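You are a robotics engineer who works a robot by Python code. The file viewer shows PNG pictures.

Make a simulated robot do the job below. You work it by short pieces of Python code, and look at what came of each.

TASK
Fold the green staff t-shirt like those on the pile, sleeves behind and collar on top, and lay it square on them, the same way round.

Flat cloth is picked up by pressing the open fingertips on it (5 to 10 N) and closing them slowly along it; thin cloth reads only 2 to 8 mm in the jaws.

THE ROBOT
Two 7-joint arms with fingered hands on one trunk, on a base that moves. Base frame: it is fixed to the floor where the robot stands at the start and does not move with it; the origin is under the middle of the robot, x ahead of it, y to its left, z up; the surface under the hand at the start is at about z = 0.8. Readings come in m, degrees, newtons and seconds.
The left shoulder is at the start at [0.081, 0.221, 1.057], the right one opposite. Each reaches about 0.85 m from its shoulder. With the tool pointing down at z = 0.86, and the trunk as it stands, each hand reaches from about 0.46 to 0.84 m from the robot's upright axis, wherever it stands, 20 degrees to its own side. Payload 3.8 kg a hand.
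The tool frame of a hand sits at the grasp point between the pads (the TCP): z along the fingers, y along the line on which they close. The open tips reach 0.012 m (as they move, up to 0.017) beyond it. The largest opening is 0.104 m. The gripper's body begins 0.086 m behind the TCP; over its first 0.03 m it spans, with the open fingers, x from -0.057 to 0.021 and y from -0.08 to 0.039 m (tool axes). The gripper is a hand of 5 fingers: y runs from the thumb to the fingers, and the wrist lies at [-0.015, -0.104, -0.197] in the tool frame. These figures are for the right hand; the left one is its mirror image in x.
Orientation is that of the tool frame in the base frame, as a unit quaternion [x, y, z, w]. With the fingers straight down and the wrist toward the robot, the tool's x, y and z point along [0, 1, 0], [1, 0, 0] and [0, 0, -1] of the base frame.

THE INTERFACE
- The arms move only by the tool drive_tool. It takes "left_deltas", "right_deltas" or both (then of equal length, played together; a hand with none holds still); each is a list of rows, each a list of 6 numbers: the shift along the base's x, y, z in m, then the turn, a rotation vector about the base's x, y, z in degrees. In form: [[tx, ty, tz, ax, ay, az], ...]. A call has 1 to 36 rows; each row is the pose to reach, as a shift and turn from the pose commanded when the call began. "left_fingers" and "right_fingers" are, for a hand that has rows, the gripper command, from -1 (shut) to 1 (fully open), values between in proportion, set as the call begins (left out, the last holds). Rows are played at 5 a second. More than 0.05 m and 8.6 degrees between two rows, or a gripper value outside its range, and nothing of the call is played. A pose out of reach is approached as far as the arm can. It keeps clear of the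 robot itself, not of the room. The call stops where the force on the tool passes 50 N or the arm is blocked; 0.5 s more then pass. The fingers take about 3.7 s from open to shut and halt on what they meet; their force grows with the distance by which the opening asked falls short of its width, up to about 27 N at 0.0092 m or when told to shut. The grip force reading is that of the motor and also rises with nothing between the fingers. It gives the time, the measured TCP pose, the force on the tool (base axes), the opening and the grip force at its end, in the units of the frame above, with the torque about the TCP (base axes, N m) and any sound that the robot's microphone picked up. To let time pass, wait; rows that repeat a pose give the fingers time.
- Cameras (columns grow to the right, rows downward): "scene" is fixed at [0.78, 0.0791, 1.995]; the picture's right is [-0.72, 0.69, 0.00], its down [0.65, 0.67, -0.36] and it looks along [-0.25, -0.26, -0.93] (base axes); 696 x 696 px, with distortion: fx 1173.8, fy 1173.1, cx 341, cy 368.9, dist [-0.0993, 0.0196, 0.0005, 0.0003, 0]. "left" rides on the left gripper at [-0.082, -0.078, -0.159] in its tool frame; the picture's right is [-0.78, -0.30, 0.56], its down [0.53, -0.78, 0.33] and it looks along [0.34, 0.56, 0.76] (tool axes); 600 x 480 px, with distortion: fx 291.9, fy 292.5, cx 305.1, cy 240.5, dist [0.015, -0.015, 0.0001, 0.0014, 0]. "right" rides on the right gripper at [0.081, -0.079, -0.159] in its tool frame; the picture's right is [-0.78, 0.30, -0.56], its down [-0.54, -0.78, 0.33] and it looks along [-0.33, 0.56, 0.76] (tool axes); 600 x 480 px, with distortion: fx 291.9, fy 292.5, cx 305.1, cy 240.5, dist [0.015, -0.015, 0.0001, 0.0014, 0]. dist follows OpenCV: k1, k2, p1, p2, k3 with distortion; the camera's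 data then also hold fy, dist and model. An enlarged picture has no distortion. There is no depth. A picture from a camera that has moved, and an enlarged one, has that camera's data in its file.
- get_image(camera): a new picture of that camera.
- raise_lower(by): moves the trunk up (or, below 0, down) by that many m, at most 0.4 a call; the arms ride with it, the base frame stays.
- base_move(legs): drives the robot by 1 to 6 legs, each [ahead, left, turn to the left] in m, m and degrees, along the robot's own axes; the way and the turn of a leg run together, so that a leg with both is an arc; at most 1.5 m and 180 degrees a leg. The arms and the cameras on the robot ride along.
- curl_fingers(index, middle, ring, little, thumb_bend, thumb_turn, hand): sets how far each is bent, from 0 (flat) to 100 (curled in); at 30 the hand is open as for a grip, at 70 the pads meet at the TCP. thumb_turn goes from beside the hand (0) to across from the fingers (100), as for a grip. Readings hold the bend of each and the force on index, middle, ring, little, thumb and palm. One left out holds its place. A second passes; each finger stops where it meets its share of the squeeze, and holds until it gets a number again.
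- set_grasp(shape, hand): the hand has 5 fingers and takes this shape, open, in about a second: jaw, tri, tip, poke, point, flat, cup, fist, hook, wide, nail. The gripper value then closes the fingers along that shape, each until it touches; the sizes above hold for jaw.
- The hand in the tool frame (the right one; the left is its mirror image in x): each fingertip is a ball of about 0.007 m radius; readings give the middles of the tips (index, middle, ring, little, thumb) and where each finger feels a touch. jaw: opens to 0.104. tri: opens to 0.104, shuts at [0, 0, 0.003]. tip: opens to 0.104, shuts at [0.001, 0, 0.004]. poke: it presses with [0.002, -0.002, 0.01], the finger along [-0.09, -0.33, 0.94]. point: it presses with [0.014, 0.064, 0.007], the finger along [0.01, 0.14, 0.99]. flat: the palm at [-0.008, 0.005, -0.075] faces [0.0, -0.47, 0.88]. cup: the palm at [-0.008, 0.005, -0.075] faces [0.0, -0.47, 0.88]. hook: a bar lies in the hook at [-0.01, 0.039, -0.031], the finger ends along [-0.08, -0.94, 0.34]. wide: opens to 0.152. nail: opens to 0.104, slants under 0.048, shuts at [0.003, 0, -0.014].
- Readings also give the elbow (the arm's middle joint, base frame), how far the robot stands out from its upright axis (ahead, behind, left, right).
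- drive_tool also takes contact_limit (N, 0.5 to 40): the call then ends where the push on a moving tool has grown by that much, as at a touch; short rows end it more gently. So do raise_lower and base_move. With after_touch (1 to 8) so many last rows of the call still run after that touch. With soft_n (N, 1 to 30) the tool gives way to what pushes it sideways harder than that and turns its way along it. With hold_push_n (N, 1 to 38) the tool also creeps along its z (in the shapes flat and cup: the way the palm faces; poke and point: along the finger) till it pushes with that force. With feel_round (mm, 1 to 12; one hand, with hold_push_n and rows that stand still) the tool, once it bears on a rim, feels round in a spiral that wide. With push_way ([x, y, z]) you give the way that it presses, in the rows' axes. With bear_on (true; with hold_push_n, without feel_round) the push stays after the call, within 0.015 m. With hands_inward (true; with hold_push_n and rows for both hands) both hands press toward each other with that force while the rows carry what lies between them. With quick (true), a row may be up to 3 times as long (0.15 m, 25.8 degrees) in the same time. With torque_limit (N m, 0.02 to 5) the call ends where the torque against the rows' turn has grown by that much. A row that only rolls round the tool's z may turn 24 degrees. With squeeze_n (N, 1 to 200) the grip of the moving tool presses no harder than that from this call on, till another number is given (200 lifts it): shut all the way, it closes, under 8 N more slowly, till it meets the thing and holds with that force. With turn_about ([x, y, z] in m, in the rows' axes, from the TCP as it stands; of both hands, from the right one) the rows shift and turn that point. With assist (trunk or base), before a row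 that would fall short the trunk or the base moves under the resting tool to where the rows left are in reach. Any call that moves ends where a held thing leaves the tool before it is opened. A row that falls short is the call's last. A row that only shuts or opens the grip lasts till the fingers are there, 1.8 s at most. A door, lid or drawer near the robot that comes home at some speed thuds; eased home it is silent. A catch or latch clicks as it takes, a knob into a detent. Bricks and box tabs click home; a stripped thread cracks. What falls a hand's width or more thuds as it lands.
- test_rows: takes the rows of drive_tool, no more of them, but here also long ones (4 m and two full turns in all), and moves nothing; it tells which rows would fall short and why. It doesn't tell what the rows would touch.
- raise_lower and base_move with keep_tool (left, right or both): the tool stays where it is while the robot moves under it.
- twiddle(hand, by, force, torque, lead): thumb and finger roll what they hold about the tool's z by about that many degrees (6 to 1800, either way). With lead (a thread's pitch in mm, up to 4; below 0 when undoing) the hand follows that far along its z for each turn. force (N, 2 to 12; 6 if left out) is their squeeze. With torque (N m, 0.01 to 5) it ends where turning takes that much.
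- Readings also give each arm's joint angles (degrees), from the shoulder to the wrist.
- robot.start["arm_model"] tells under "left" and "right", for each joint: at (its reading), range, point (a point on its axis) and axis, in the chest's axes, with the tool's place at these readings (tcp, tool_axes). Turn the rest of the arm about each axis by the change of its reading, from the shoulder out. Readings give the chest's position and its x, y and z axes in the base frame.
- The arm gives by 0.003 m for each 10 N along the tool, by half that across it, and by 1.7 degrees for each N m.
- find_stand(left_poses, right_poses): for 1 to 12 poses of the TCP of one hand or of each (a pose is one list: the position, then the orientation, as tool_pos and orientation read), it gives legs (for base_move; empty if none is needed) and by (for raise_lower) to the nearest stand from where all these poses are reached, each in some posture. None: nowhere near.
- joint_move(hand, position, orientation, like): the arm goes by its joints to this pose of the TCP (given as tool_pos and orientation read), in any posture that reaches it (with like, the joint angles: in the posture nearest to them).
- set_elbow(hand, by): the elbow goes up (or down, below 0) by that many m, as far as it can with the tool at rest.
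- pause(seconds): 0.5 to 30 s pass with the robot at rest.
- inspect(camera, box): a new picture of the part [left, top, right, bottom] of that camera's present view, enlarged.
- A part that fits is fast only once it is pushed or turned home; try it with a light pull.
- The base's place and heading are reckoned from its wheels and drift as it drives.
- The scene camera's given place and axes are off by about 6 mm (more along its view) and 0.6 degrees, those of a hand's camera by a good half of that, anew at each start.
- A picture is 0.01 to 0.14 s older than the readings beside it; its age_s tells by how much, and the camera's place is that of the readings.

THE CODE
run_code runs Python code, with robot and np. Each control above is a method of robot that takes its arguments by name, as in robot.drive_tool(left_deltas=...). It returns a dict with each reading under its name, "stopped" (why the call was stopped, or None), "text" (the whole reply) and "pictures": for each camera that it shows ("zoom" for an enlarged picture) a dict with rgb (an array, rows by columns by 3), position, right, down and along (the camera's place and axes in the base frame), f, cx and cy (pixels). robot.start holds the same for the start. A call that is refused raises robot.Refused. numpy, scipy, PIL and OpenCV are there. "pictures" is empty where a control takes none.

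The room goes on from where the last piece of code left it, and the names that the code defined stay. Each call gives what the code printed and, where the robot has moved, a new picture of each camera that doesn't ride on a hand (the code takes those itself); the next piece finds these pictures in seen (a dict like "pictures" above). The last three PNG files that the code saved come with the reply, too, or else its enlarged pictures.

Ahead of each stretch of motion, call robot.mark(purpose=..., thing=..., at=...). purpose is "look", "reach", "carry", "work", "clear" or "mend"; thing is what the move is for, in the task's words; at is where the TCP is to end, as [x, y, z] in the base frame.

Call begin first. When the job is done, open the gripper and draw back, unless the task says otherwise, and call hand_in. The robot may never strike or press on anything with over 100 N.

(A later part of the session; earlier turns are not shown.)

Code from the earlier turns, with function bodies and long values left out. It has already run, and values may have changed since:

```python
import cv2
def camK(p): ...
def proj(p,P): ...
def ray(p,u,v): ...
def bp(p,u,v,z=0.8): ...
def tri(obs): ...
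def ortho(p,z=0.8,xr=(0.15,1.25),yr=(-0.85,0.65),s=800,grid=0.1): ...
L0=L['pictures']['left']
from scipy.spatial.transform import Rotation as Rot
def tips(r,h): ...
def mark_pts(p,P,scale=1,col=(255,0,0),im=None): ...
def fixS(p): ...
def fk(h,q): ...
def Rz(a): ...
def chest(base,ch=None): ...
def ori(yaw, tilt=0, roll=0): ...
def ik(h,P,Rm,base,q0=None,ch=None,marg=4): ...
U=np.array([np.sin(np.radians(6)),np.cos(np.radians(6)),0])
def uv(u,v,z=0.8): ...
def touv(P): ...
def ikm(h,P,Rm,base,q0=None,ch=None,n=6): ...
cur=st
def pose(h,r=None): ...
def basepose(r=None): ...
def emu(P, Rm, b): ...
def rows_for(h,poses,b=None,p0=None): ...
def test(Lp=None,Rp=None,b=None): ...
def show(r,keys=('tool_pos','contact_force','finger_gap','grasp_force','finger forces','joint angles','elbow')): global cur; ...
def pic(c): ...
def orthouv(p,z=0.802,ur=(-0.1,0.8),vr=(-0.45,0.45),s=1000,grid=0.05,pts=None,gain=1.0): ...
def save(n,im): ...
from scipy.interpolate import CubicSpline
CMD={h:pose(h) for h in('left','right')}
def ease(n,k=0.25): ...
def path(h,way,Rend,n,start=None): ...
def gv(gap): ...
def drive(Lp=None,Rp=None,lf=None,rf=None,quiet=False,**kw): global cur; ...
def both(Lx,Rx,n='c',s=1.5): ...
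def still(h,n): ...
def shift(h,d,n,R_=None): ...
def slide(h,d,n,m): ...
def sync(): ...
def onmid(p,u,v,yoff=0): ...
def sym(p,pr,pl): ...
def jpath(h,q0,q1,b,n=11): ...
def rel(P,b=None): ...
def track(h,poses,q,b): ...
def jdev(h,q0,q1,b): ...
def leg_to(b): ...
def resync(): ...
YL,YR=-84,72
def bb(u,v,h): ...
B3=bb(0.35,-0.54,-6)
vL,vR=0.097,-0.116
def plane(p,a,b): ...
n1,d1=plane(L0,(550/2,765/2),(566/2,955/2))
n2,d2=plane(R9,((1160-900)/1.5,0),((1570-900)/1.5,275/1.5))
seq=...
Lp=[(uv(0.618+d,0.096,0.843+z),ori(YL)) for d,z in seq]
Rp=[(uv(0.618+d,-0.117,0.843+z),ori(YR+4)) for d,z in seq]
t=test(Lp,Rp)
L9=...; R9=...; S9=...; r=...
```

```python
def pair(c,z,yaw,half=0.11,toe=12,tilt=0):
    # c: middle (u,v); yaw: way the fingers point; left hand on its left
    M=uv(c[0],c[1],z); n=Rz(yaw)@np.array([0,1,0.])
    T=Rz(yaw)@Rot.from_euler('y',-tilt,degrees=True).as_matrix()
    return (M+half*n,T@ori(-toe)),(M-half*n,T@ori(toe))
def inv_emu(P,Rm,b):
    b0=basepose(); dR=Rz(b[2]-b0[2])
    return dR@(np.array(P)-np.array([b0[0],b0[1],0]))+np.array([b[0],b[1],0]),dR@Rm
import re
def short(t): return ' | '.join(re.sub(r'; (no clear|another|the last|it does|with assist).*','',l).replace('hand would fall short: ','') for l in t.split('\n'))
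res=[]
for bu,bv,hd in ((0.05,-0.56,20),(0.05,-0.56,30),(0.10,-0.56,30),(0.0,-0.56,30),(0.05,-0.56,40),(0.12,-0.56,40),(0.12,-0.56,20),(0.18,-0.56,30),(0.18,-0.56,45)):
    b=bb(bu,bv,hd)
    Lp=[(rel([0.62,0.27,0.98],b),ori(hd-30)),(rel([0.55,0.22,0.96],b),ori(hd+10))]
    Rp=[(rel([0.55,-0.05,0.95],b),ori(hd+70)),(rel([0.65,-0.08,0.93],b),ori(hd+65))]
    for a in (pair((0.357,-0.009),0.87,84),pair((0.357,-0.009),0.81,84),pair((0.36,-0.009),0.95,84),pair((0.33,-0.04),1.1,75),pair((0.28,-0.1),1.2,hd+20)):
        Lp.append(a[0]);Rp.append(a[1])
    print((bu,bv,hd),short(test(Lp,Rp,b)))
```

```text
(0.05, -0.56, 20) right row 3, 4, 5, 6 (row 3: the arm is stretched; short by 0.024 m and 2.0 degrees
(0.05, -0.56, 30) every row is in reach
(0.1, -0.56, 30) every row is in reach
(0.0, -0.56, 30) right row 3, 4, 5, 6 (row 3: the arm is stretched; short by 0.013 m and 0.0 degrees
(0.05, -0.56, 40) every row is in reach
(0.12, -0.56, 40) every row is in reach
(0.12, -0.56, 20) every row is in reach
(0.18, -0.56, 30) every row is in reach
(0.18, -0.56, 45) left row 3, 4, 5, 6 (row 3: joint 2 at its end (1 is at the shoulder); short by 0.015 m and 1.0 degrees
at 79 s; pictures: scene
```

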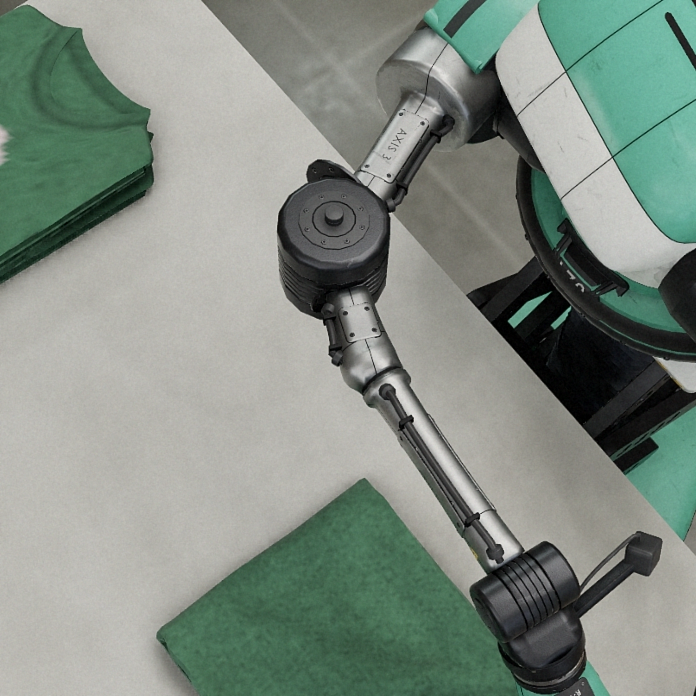

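```python
B4=bb(0.08,-0.565,32)
gL,gR=pair((0.345,-0.009),0.93,84)
eL,eR=emu(*gL,B4),emu(*gR,B4)
print(touv(eL[0]),touv(eR[0]))
Lp=path('left',[rel([0.61,0.24,0.96]),eL[0]],eL[1],22)
Rp=path('right',[rel([0.47,0.08,0.95]),rel([0.58,-0.04,0.945]),eR[0]],eR[1],18); Rp+=[Rp[-1]]*4
t=test(Lp,Rp);print(t)
if t.startswith('every'):
    robot.mark(purpose='reach',thing='fold of the folded green t-shirt',at=uv(0.357,-0.119,0.812).tolist())
    r=drive(Lp,Rp,gv(0.036),gv(0.036))
    if not r['stopped']:
        r=robot.base_move(legs=[leg_to(B4)]); show(r); resync()
    La,Ra,Sa=pic('left'),pic('right'),pic('scene'); both(La,Ra)
    save('b',np.hstack([orthouv(La,z=0.812,ur=(0.25,0.8),vr=(-0.25,0.25),s=1400),orthouv(Ra,z=0.812,ur=(0.25,0.8),vr=(-0.25,0.25),s=1400)]))
```

```text
[ 0.281 -0.028] [0.146 0.146]
every row is in reach
t 84.1 stopped None base [0.147, -0.1033, -6.0] chest [0.1911, -0.1073, 1.0665]
left {'tool_pos': [0.6514, -0.2227, 0.9305], 'contact_force': [-0.1, 0.0, 0.1], 'finger_gap': 0.038, 'grasp_force': 0.0, 'finger forces': [0.0, 0.1, 0.0, 0.0, 0.0, 0.1], 'joint angles': [117.4, 2.1, -91.2, 87.6, 71.3, -110.4, 119.7], 'elbow': [0.535, 0.059, 1.1219]}
   uv [ 0.281 -0.028]
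right {'tool_pos': [0.8097, -0.3755, 0.9302], 'contact_force': [-0.1, -0.2, 0.1], 'finger_gap': 0.0347, 'grasp_force': 0.0, 'finger forces': [0.0, 0.0, 0.0, 0.0, 0.0, 0.0], 'joint angles': [105.5, 35.4, -77.3, 52.7, 109.8, -75.6, -48.4], 'elbow': [0.4442, -0.503, 1.0679]}
   uv [0.145 0.145]
  NOTE ["left joints allow a turn about the tool's z of: [210.0, -60.0]", "right joints allow a turn about the tool's z of: [160.0, -20.0]"]
t 86.7 stopped None base [0.0926, -0.3626, 33.4] chest [0.1349, -0.3427, 1.0666]
left {'tool_pos': [0.5633, -0.1395, 0.9302], 'contact_force': [0.0, -0.1, 0.2], 'finger_gap': 0.038, 'grasp_force': 0.2, 'finger forces': [0.0, 0.0, 0.0, 0.0, 0.0, 0.1], 'joint angles': [117.3, 2.2, -91.1, 87.6, 71.3, -110.4, 119.7], 'elbow': [0.294, 0.0049, 1.1211]}
   uv [ 0.354 -0.124]
right {'tool_pos': [0.7831, -0.157, 0.9302], 'contact_force': [0.2, -0.2, 0.1], 'finger_gap': 0.0347, 'grasp_force': 0.1, 'finger forces': [0.0, 0.0, 0.0, 0.0, 0.1, 0.0], 'joint angles': [105.5, 35.4, -77.3, 52.7, 109.8, -75.6, -48.4], 'elbow': [0.581, -0.487, 1.0681]}
   uv [0.36  0.096]
at 87 s; pictures: scene, c.png, b.png
```

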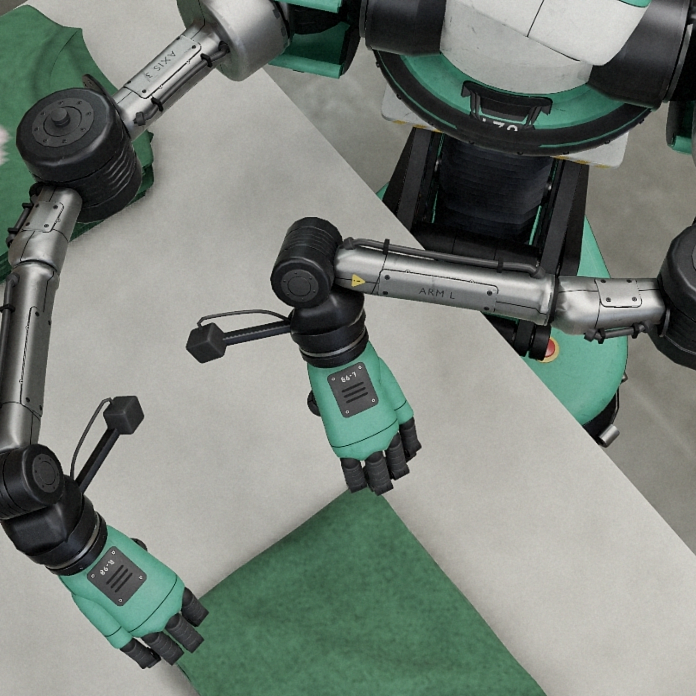

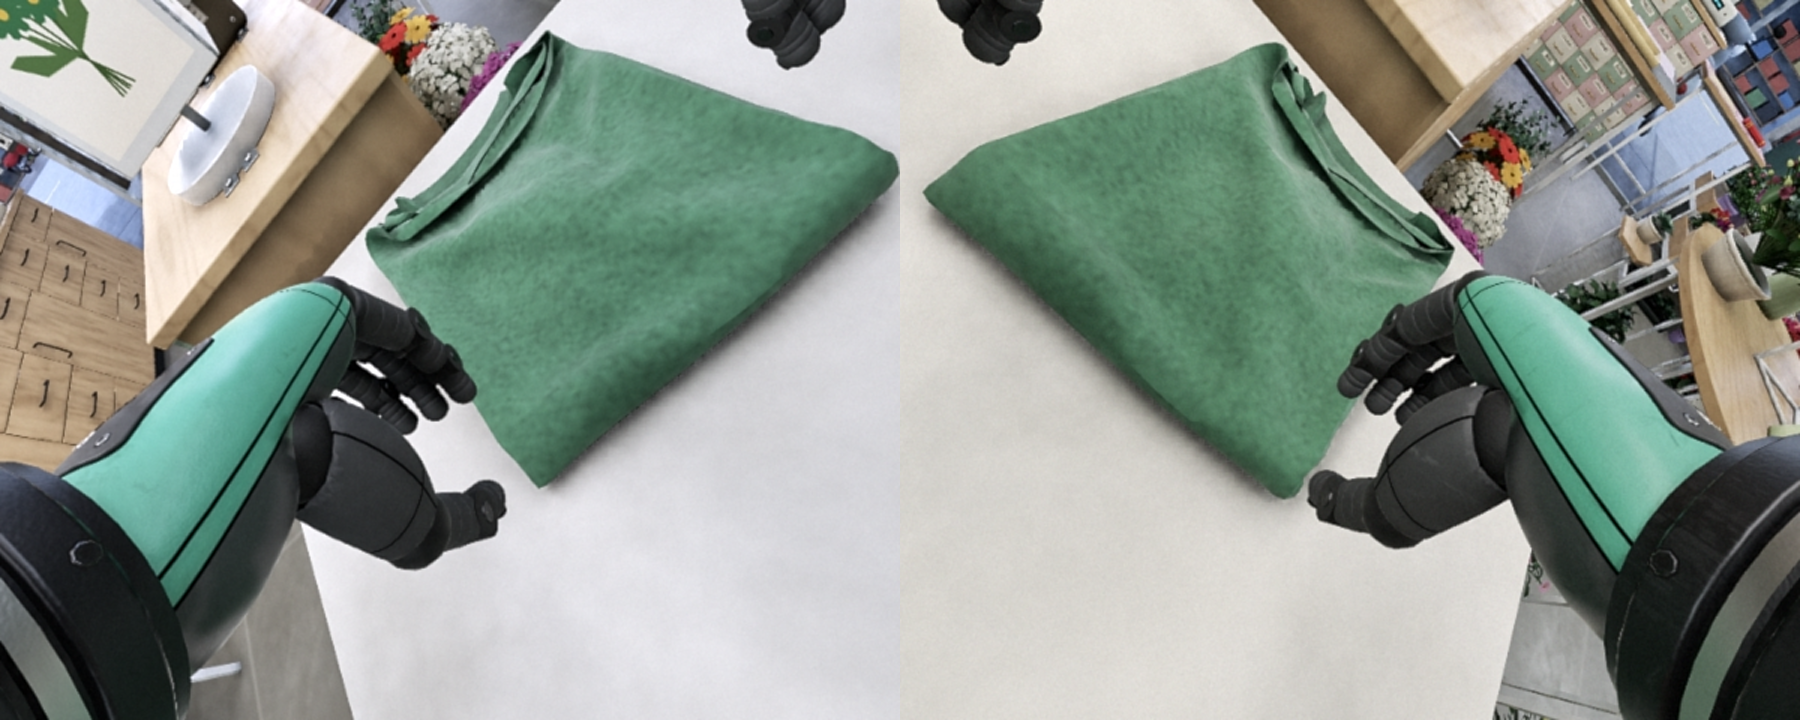

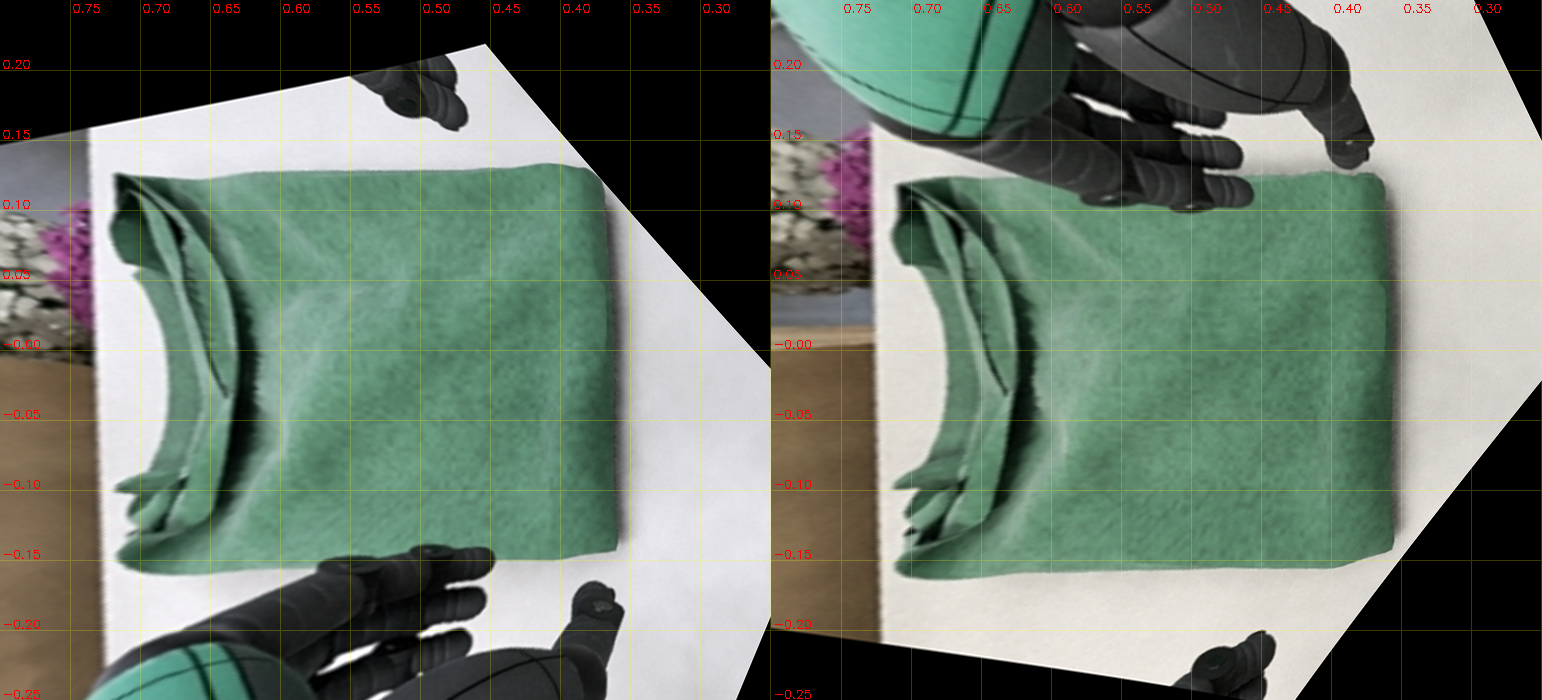

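```python
gL,gR=pair((0.374,-0.011),0.842,83)
Lp=path('left',[gL[0]],gL[1],7);Rp=path('right',[gR[0]],gR[1],7)
t=test(Lp+[(gL[0]+0.016*U-[0,0,0.033],gL[1])],Rp+[(gR[0]+0.016*U-[0,0,0.033],gR[1])]);print(t)
if t.startswith('every'):
    r=drive(Lp,Rp)
    La,Ra=pic('left'),pic('right'); both(La,Ra)
    tl=tips(r,'left');tr=tips(r,'right');print([touv(p).tolist() for p in tl],[touv(p).tolist() for p in tr])
    save('a',np.hstack([orthouv(La,z=0.81,ur=(0.25,0.55),vr=(-0.25,0.05),s=2000,pts=tl),orthouv(Ra,z=0.81,ur=(0.25,0.55),vr=(-0.08,0.22),s=2000,pts=tr)]))
```

```text
every row is in reach
t 88.5 stopped None base [0.0926, -0.3626, 33.4] chest [0.1351, -0.3423, 1.0663]
left {'tool_pos': [0.5697, -0.1179, 0.8417], 'contact_force': [-0.3, -0.2, 0.1], 'finger_gap': 0.038, 'grasp_force': 0.0, 'finger forces': [0.0, 0.1, 0.1, 0.0, 0.1, 0.0], 'joint angles': [115.8, 3.7, -104.0, 89.6, 70.3, -97.1, 122.6], 'elbow': [0.292, 0.014, 1.107]}
   uv [ 0.377 -0.12 ]
right {'tool_pos': [0.787, -0.1447, 0.8419], 'contact_force': [-0.1, -0.2, 0.2], 'finger_gap': 0.0347, 'grasp_force': 0.0, 'finger forces': [0.1, 0.1, 0.1, 0.0, 0.0, 0.1], 'joint angles': [97.3, 34.1, -78.1, 51.9, 108.0, -67.0, -49.8], 'elbow': [0.58, -0.4809, 1.0299]}
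   uv [0.373 0.099]
  NOTE ["left joints allow a turn about the tool's z of: [210.0, -80.0]", "right joints allow a turn about the tool's z of: [150.0, -20.0]"]
[[0.4, -0.109], [0.404, -0.125], [0.408, -0.141], [0.413, -0.156], [0.351, -0.126]] [[0.396, 0.087], [0.4, 0.105], [0.404, 0.12], [0.408, 0.135], [0.347, 0.103]]
at 89 s; pictures: scene, c.png, a.png
```

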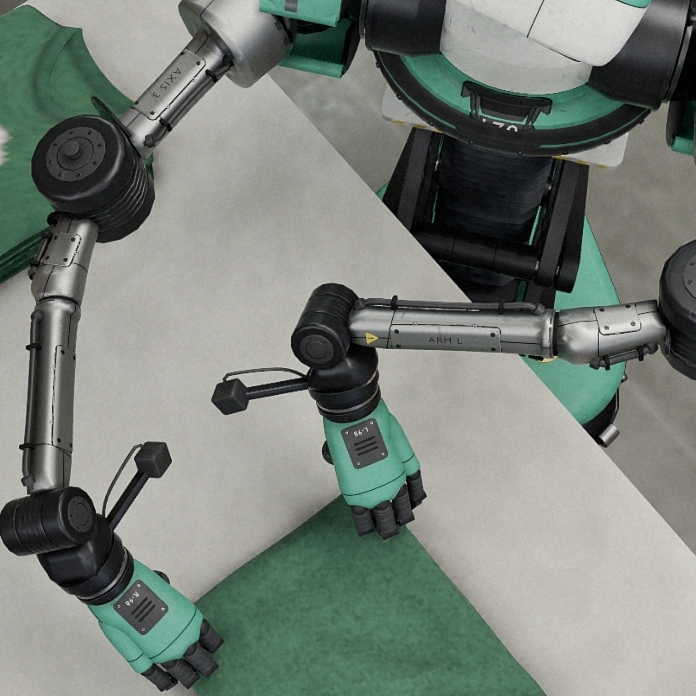

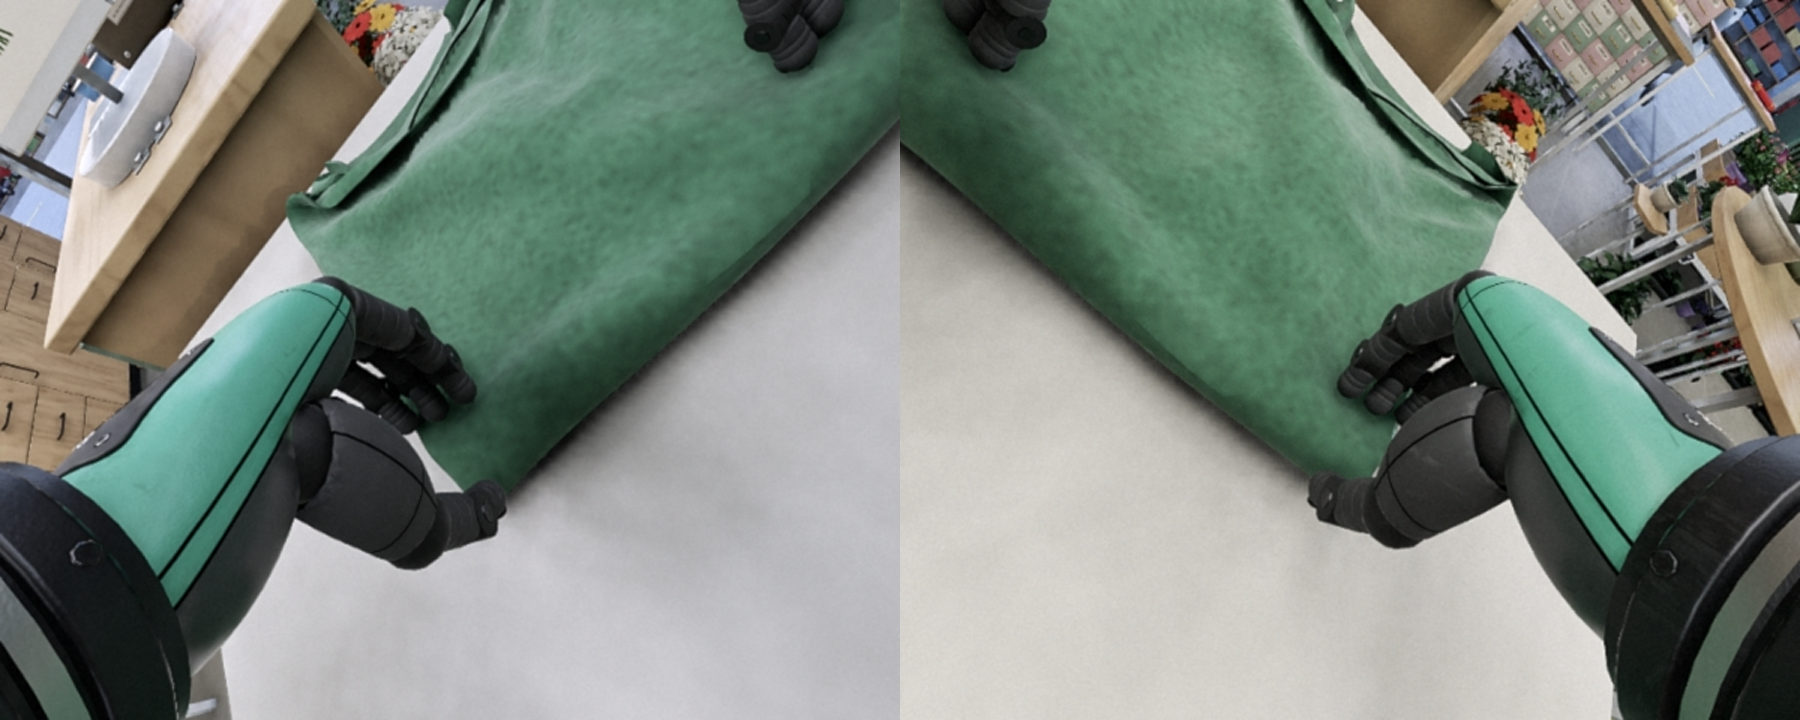

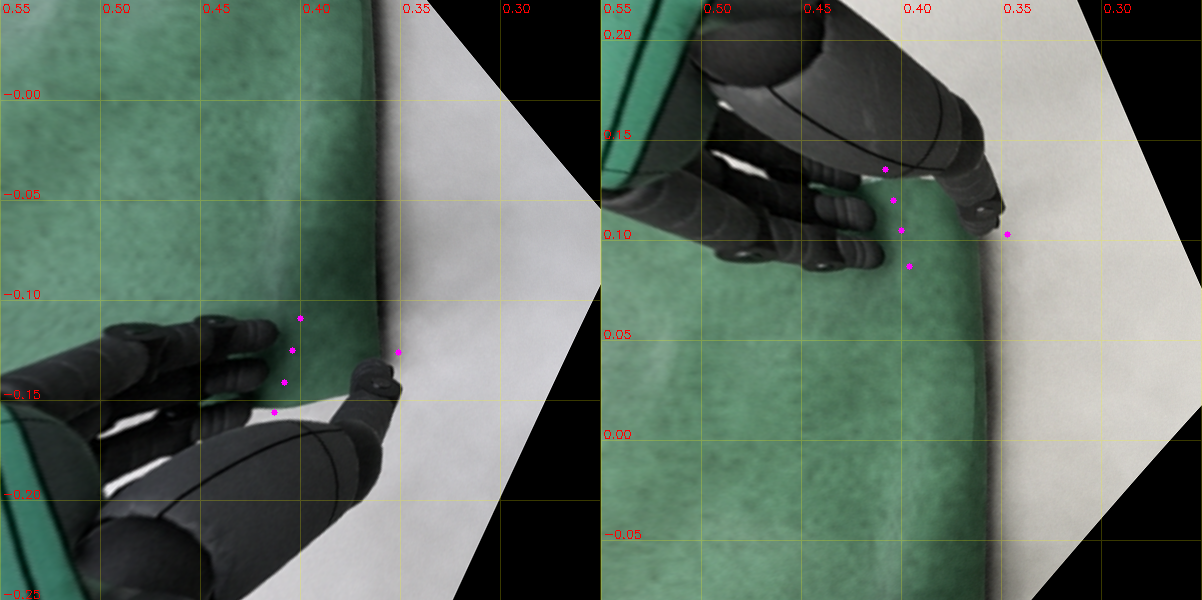

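```python
robot.mark(purpose='work',thing='pinch the folded green t-shirt at its fold',at=uv(0.388,-0.12,0.815).tolist())
RL_,RR_=CMD['left'][1],CMD['right'][1]
r=drive(slide('left',-0.003*U+[0,0,-0.009],3,8),slide('right',[0,0,-0.009],3,8),hold_push_n=7)
ok=min(r['left_contact_force'][2],r['right_contact_force'][2])>4
if ok:
    CMD['left']=(CMD['left'][0],RL_);CMD['right']=(CMD['right'][0],RR_)
    r=drive(slide('left',0.014*RL_[:,1],6,5),slide('right',0.014*RR_[:,1],6,5),-1,-1,hold_push_n=7)
La,Ra=pic('left'),pic('right'); both(La,Ra)
zl=robot.inspect(camera='left',box=[220,200,420,400])['pictures']['zoom'];zr=robot.inspect(camera='right',box=[190,200,390,400])['pictures']['zoom']
both(zl,zr,'d',1.3)
```

```text
t 91.5 stopped None base [0.0926, -0.3627, 33.4] chest [0.134, -0.3431, 1.0662]
left {'tool_pos': [0.569, -0.1208, 0.8195], 'contact_force': [1.4, 0.1, 6.8], 'finger_gap': 0.0374, 'grasp_force': 0.1, 'finger forces': [0.0, 0.0, 0.0, 0.0, 0.1, 0.1], 'joint angles': [113.5, 2.8, -105.6, 89.2, 68.1, -96.1, 124.1], 'elbow': [0.2959, 0.011, 1.0952]}
   uv [ 0.374 -0.121]
right {'tool_pos': [0.7869, -0.1442, 0.8228], 'contact_force': [0.2, -0.4, 5.8], 'finger_gap': 0.0361, 'grasp_force': 0.1, 'finger forces': [0.0, 0.0, 0.0, 0.1, 0.1, 0.0], 'joint angles': [95.0, 33.8, -77.5, 51.4, 107.6, -65.2, -51.2], 'elbow': [0.5789, -0.481, 1.02]}
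   uv [0.373 0.098]
  NOTE ["left joints allow a turn about the tool's z of: [210.0, -80.0]", "right joints allow a turn about the tool's z of: [150.0, -20.0]"]
t 94.2 stopped None base [0.0926, -0.3627, 33.4] chest [0.1338, -0.3433, 1.0663]
left {'tool_pos': [0.5732, -0.1085, 0.8193], 'contact_force': [0.3, -1.3, 6.6], 'finger_gap': 0.0, 'grasp_force': 26.6, 'finger forces': [0.0, 0.0, 0.0, 0.0, 0.0, 0.0], 'joint angles': [113.3, 4.1, -105.6, 88.5, 67.7, -95.0, 122.6], 'elbow': [0.2921, 0.0169, 1.0939]}
   uv [ 0.386 -0.118]
right {'tool_pos': [0.7855, -0.1312, 0.8233], 'contact_force': [1.2, -0.2, 7.0], 'finger_gap': 0.0, 'grasp_force': 27.0, 'finger forces': [0.0, 0.0, 0.0, 0.1, 0.0, 0.1], 'joint angles': [95.4, 31.1, -77.4, 48.7, 107.0, -65.4, -51.1], 'elbow': [0.5769, -0.4671, 1.0211]}
   uv [0.386 0.096]
  NOTE ["left joints allow a turn about the tool's z of: [210.0, -80.0]", "right joints allow a turn about the tool's z of: [140.0, -10.0]"]
at 95 s; pictures: scene, c.png, d.png
```

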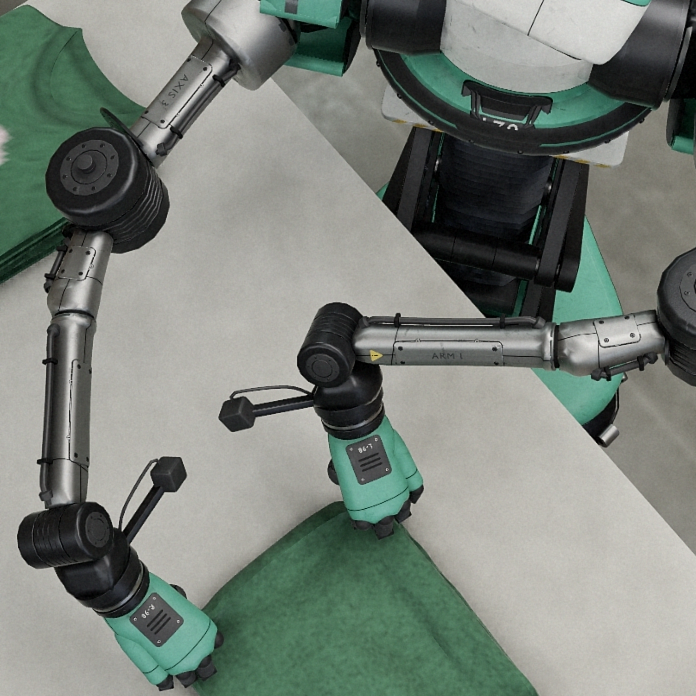

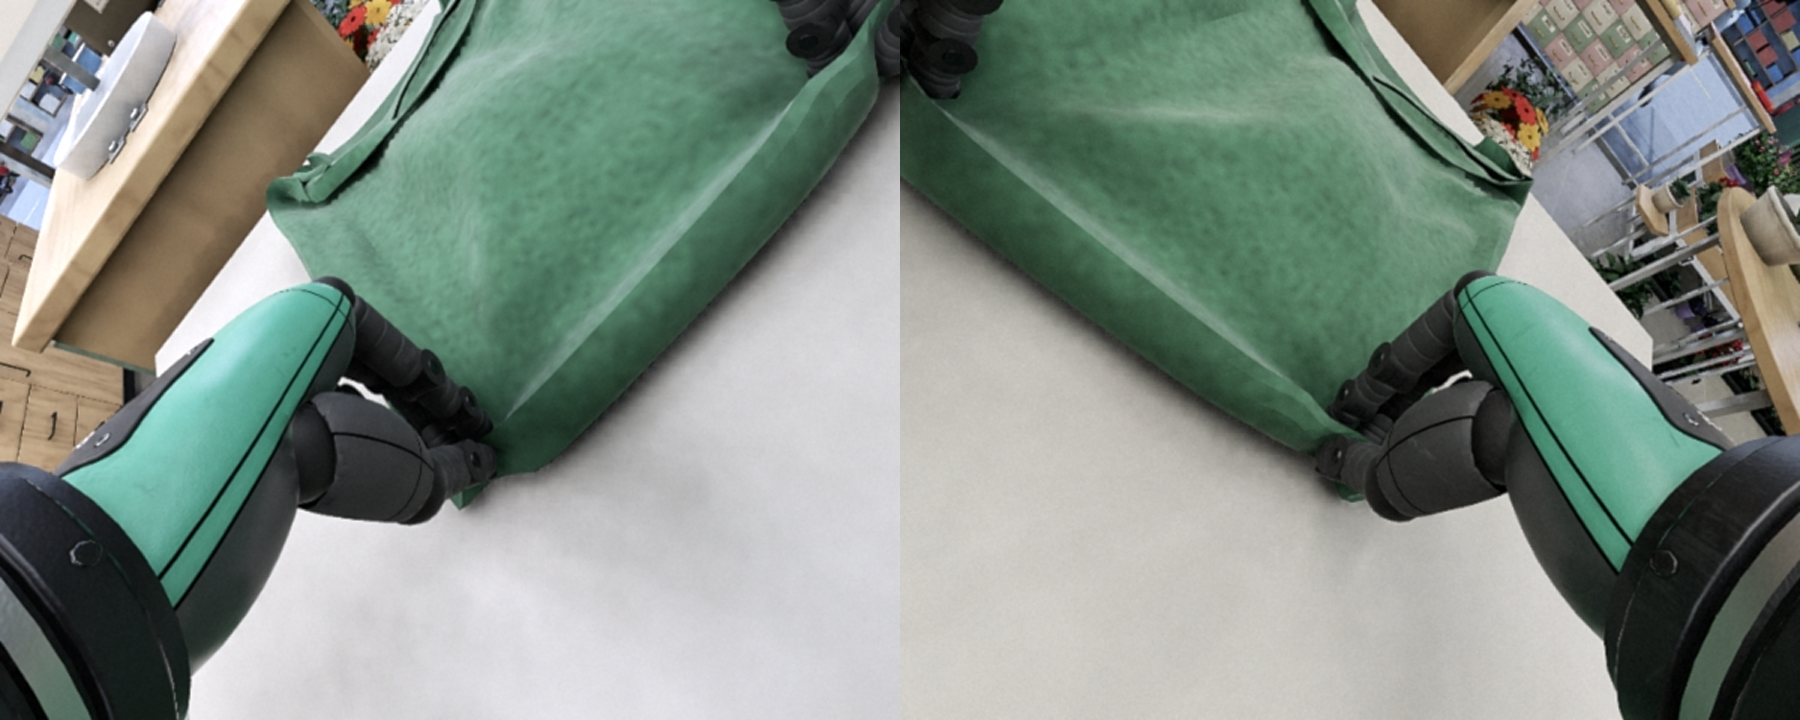

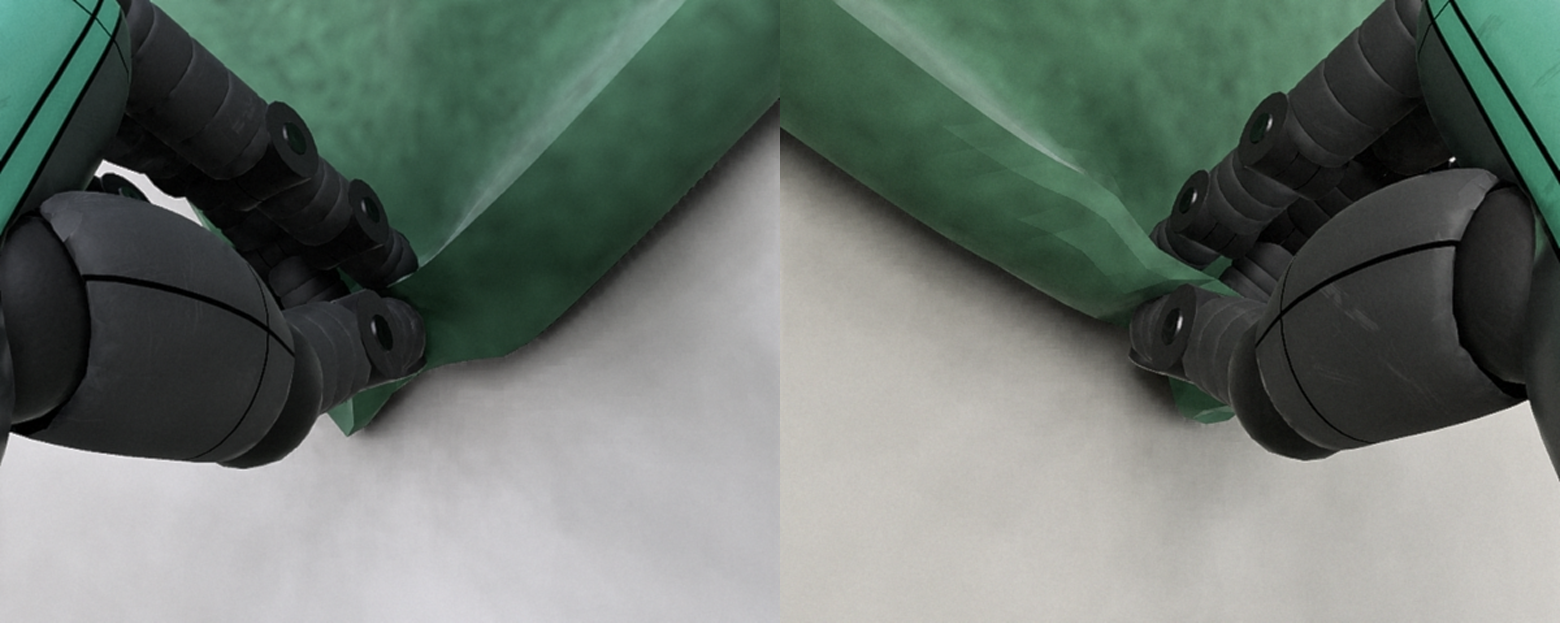

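```python
print(cur['clock'],touv(cur['left_tool_pos']),touv(cur['right_tool_pos']))
HALF=0.108
def pairpath(keys,n,half=HALF,toe=12):
    # keys: rows of (u,v,z,yaw,tilt), first is the present state
    K=np.array(keys,float); w=np.array([1,1,1,0.004,0.003])
    d=np.r_[0,np.cumsum(np.sqrt(np.linalg.norm(np.diff(K,axis=0)*w,axis=1))+1e-6)]
    D=CubicSpline(d,K,bc_type='natural')(np.linspace(0,d[-1],300)) if len(K)>2 else np.linspace(K[0],K[1],300)
    a=np.r_[0,np.cumsum(np.linalg.norm(np.diff(D,axis=0)*w,axis=1)+1e-9)];a/=a[-1]
    out=[[np.interp(x,a,D[:,k]) for k in range(5)] for x in ease(n)]
    pp=[pair(o[:2],o[2],o[3],half,toe,o[4]) for o in out]
    return [p[0] for p in pp],[p[1] for p in pp]
CMD['left']=(CMD['left'][0]-[0,0,0.002],RL_);CMD['right']=(CMD['right'][0]-[0,0,0.002],RR_)
B5=bb(-0.20,-0.62,-6.5)
for rx,tl,z in ((0.42,0,1.23),(0.42,20,1.23),(0.42,35,1.23),(0.46,20,1.23),(0.46,35,1.23)):
    e=touv(rel([rx,0,0]))
    Lp,Rp=pairpath([(0.386,-0.011,0.82,83,0),(0.41,-0.011,0.93,83,0),(0.425,-0.04,1.07,76,tl*0.3),(0.41,-0.11,1.18,58,tl*0.7),(e[0],e[1],z,33.4,tl)],24)
    L2_,R2_=pairpath([(-0.2,-0.62+rx,z,-6.5,tl),(-0.2,-0.25,1.16,-6.5,tl),(-0.2,-0.05,1.01,-6.5,tl*.5),(-0.2,0.16,0.87,-6.5,0)],10)
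    print(rx,tl,z,e,short(test(Lp+[emu(*p,B5) for p in L2_],Rp+[emu(*p,B5) for p in R2_])))
```

```text
94.2 [ 0.386 -0.118] [0.386 0.096]
0.42 0 1.23 [ 0.35  -0.245] every row is in reach
0.42 20 1.23 [ 0.35  -0.245] every row is in reach
0.42 35 1.23 [ 0.35  -0.245] left row 26, 27, 28 (row 26: joint 4 at its end (1 is at the shoulder); short by 0.009 m and 0.0 degrees | right row 26, 27, 28, 29 (row 26: the arm would meet the robot's body; short by 0.013 m and 0.0 degrees
0.46 20 1.23 [ 0.375 -0.214] every row is in reach
0.46 35 1.23 [ 0.375 -0.214] left row 27, 28 (row 27: joint 4 at its end (1 is at the shoulder); short by 0.042 m and 2.0 degrees | right row 27, 28 (row 27: the arm would meet the robot's body; short by 0.05 m and 3.0 degrees
at 95 s; pictures: scene
```

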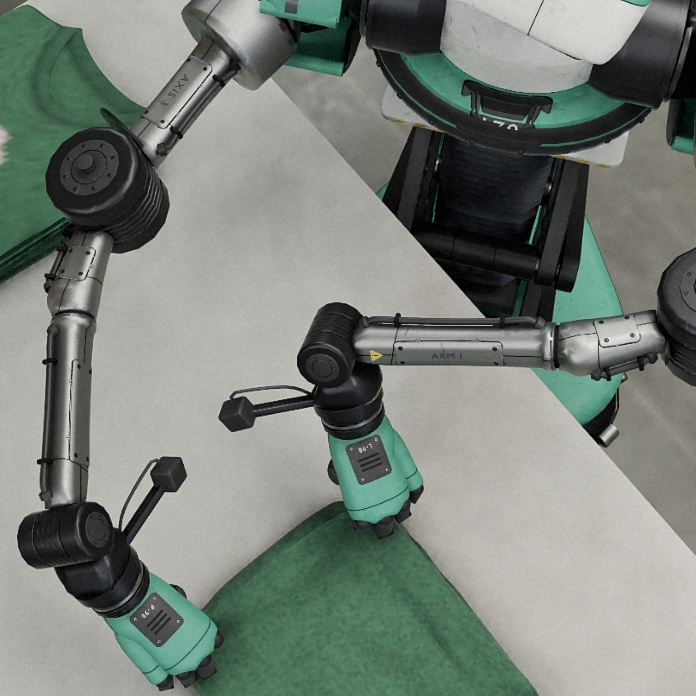

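```python
robot.mark(purpose='carry',thing='folded green t-shirt onto the pile',at=uv(-0.09,0.15,0.87).tolist())
Lp,Rp=pairpath([(0.386,-0.011,0.82,83,0),(0.392,-0.011,0.87,83,0),(0.412,-0.011,0.935,83,0)],9)
r=drive(Lp,Rp)
La,Ra=pic('left'),pic('right'); both(La,Ra)
```

```text
t 98.4 stopped None base [0.0926, -0.3626, 33.4] chest [0.1351, -0.3427, 1.0671]
left {'tool_pos': [0.5751, -0.0804, 0.9339], 'contact_force': [0.1, 0.0, -0.4], 'finger_gap': 0.0, 'grasp_force': 27.0, 'finger forces': [0.0, 0.0, 0.1, 0.0, 0.0, 0.0], 'joint angles': [122.3, 9.0, -97.4, 87.7, 73.9, -101.6, 112.3], 'elbow': [0.2701, 0.0309, 1.143]}
   uv [ 0.414 -0.119]
right {'tool_pos': [0.7887, -0.1064, 0.9328], 'contact_force': [-0.1, 0.0, -0.2], 'finger_gap': 0.0, 'grasp_force': 27.0, 'finger forces': [0.0, 0.0, 0.0, 0.1, 0.0, 0.0], 'joint angles': [106.1, 23.1, -74.3, 37.6, 105.3, -76.0, -48.9], 'elbow': [0.57, -0.426, 1.0729]}
   uv [0.411 0.096]
  NOTE ["left joints allow a turn about the tool's z of: [190.0, -70.0]", "right joints allow a turn about the tool's z of: [130.0, 0.0]"]
at 98 s; pictures: scene, c.png
```

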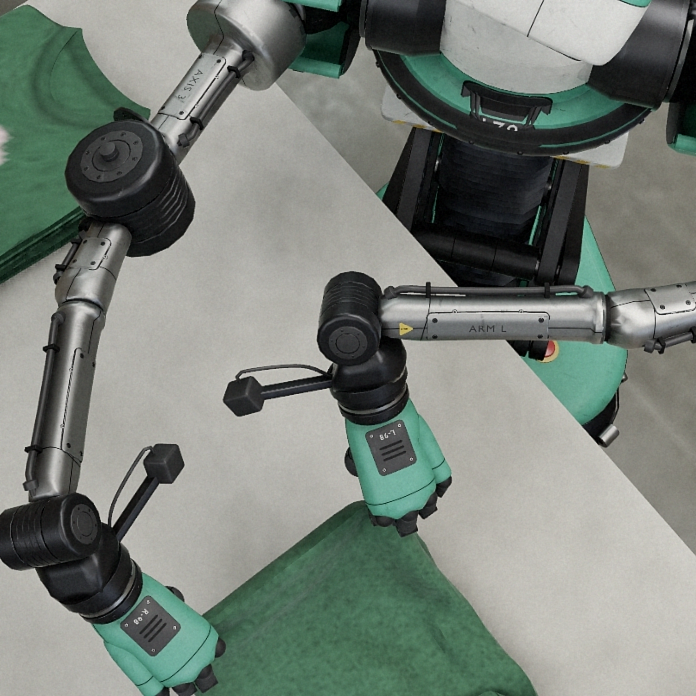

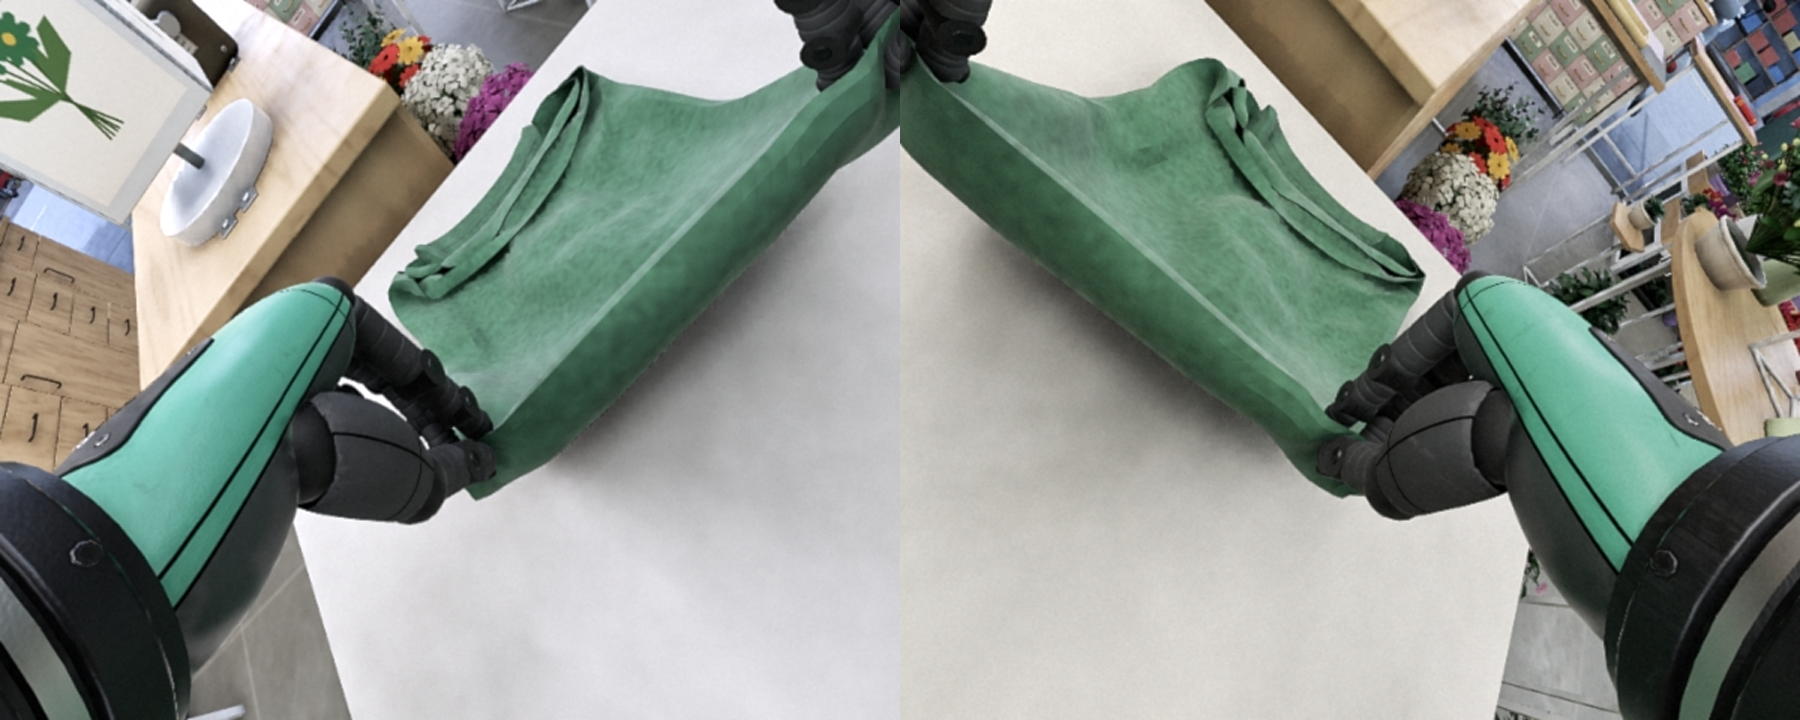

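```python
e=touv(rel([0.42,0,0]))
Lp,Rp=pairpath([(0.412,-0.011,0.935,83,0),(0.425,-0.04,1.07,78,0),(0.41,-0.11,1.19,60,0),(e[0],e[1],1.24,33.4,0)],26)
t=test(Lp,Rp);print(t)
if t.startswith('every'):
    r=drive(Lp,Rp)
    La,Ra=pic('left'),pic('right'); both(La,Ra)
```

```text
every row is in reach
t 104.0 stopped None base [0.0926, -0.3627, 33.4] chest [0.1349, -0.3425, 1.0663]
left {'tool_pos': [0.3834, -0.0403, 1.2385], 'contact_force': [0.0, -0.3, -0.3], 'finger_gap': 0.0, 'grasp_force': 26.7, 'finger forces': [0.0, 0.0, 0.0, 0.0, 0.0, 0.0], 'joint angles': [150.1, 42.3, -74.4, 97.9, 104.3, -104.4, 50.1], 'elbow': [0.0811, 0.0972, 1.2301]}
   uv [ 0.434 -0.314]
right {'tool_pos': [0.5019, -0.2212, 1.2369], 'contact_force': [-0.1, 0.2, -0.6], 'finger_gap': 0.0, 'grasp_force': 27.3, 'finger forces': [0.0, 0.0, 0.1, 0.0, 0.0, 0.1], 'joint angles': [150.8, 40.5, -75.4, 97.9, 104.5, -103.4, 51.6], 'elbow': [0.515, -0.5579, 1.236]}
   uv [ 0.267 -0.177]
  NOTE ["left joints allow a turn about the tool's z of: [110.0, -40.0]", "right joints allow a turn about the tool's z of: [50.0, -110.0]"]
at 104 s; pictures: scene, c.png
```

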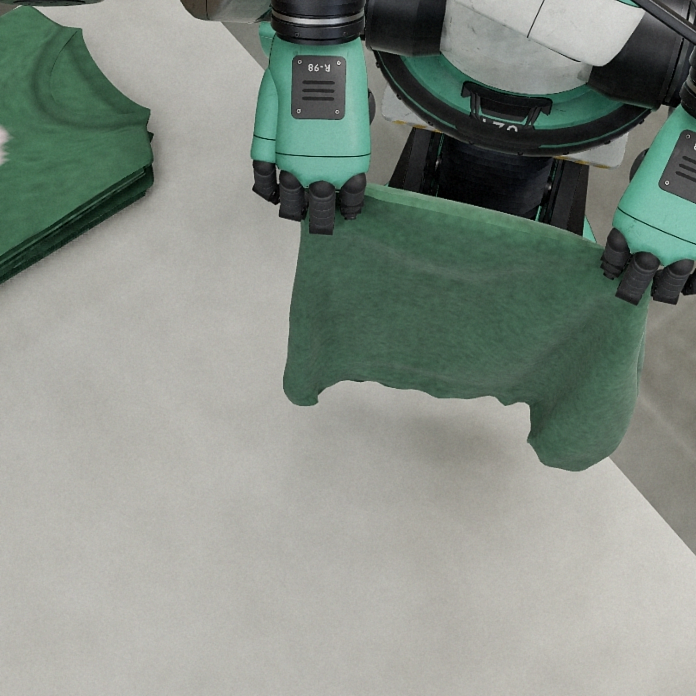

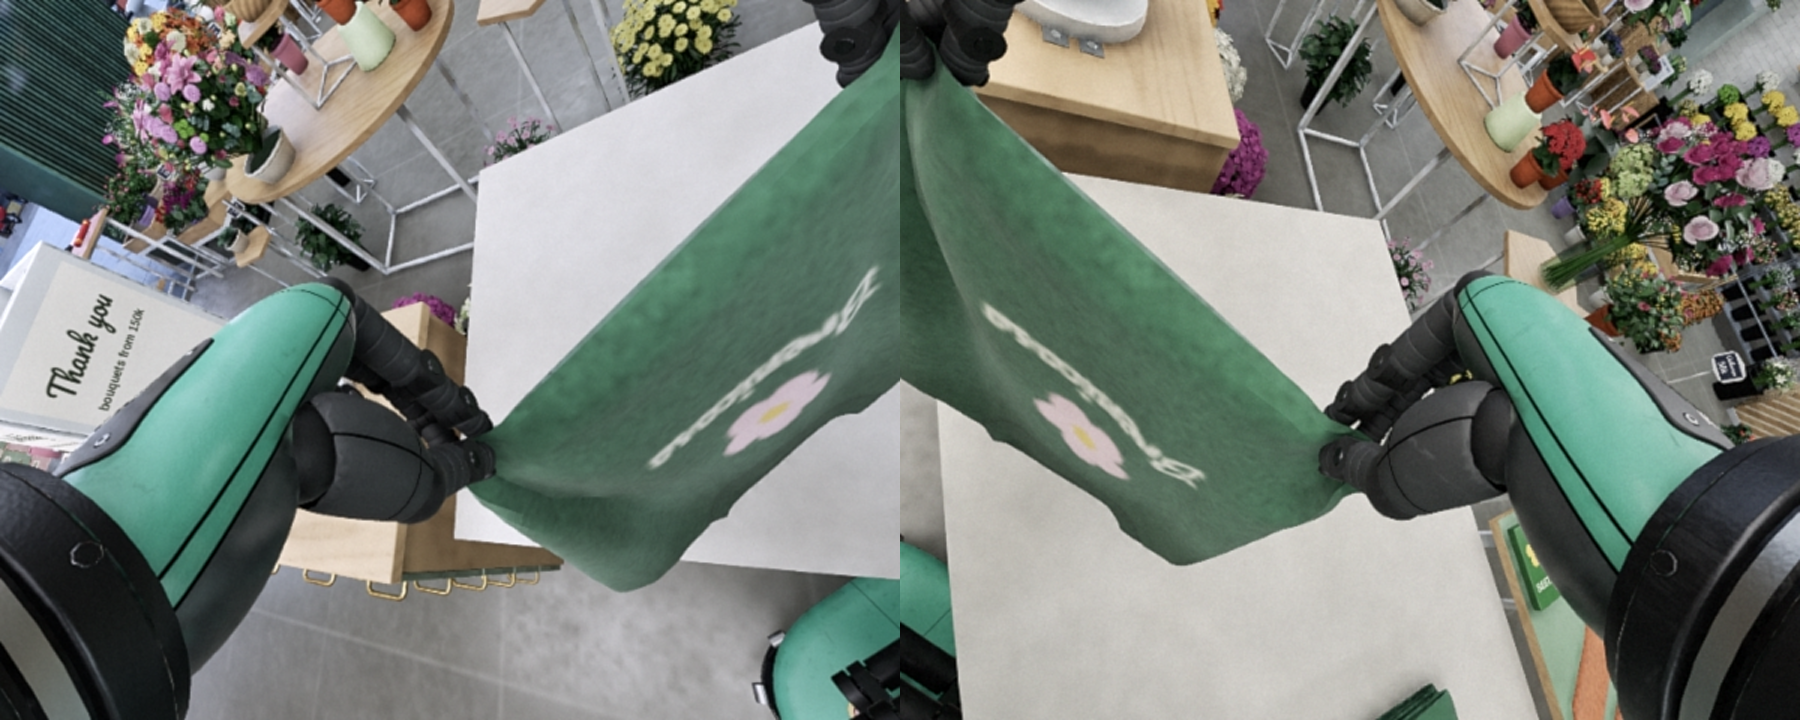

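```python
zs=fixS(robot.inspect(camera='scene',box=[270,130,670,530])['pictures']['zoom'])
save('a',cv2.resize(np.clip(zs['rgb']*1.5,0,255).astype(np.uint8),None,fx=1.6,fy=1.6,interpolation=cv2.INTER_CUBIC))
zl=robot.inspect(camera='left',box=[300,140,600,400])['pictures']['zoom'];zr=robot.inspect(camera='right',box=[0,140,320,400])['pictures']['zoom']
both(zl,zr,'d',1.5)
def torel(P): 
    b=basepose(); return np.round(Rz(-b[2])@(np.array(P)-[b[0],b[1],0]),3)
Sa=pic('scene')
for px in ((300,405),(580,470),(440,398),(640,400),(530,410)):
    print(px,[torel(bp(Sa,*px,z)+0.018*U).tolist() for z in (0.88,0.92,0.96)])
for px in ((620/1.5,590/1.5),(725/1.5,517/1.5),(855/1.5,412/1.5)):
    print('L',[torel(bp(La,*px,z)).tolist() for z in (0.88,0.92,0.96)])
for px in ((280/1.5,565/1.5),(220/1.5,525/1.5),(92/1.5,435/1.5)):
    print('R',[torel(bp(Ra,*px,z)).tolist() for z in (0.88,0.92,0.96)])
```

```text
(300, 405) [[0.47, -0.128, 0.88], [0.482, -0.123, 0.92], [0.495, -0.118, 0.96]]
(580, 470) [[0.474, 0.157, 0.88], [0.487, 0.152, 0.92], [0.5, 0.146, 0.96]]
(440, 398) [[0.431, 0.008, 0.88], [0.445, 0.008, 0.92], [0.46, 0.007, 0.96]]
(640, 400) [[0.389, 0.205, 0.88], [0.404, 0.198, 0.92], [0.42, 0.191, 0.96]]
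(530, 410) [[0.424, 0.098, 0.88], [0.438, 0.095, 0.92], [0.453, 0.092, 0.96]]
L [[0.376, 0.187, 0.88], [0.372, 0.176, 0.92], [0.368, 0.166, 0.96]]
L [[0.373, 0.06, 0.88], [0.369, 0.059, 0.92], [0.366, 0.058, 0.96]]
L [[0.378, -0.088, 0.88], [0.374, -0.077, 0.92], [0.37, -0.067, 0.96]]
R [[0.385, -0.156, 0.88], [0.38, -0.147, 0.92], [0.376, -0.138, 0.96]]
R [[0.382, -0.083, 0.88], [0.377, -0.08, 0.92], [0.373, -0.077, 0.96]]
R [[0.378, 0.058, 0.88], [0.374, 0.051, 0.92], [0.37, 0.043, 0.96]]
at 106 s; pictures: a.png, d.png
```

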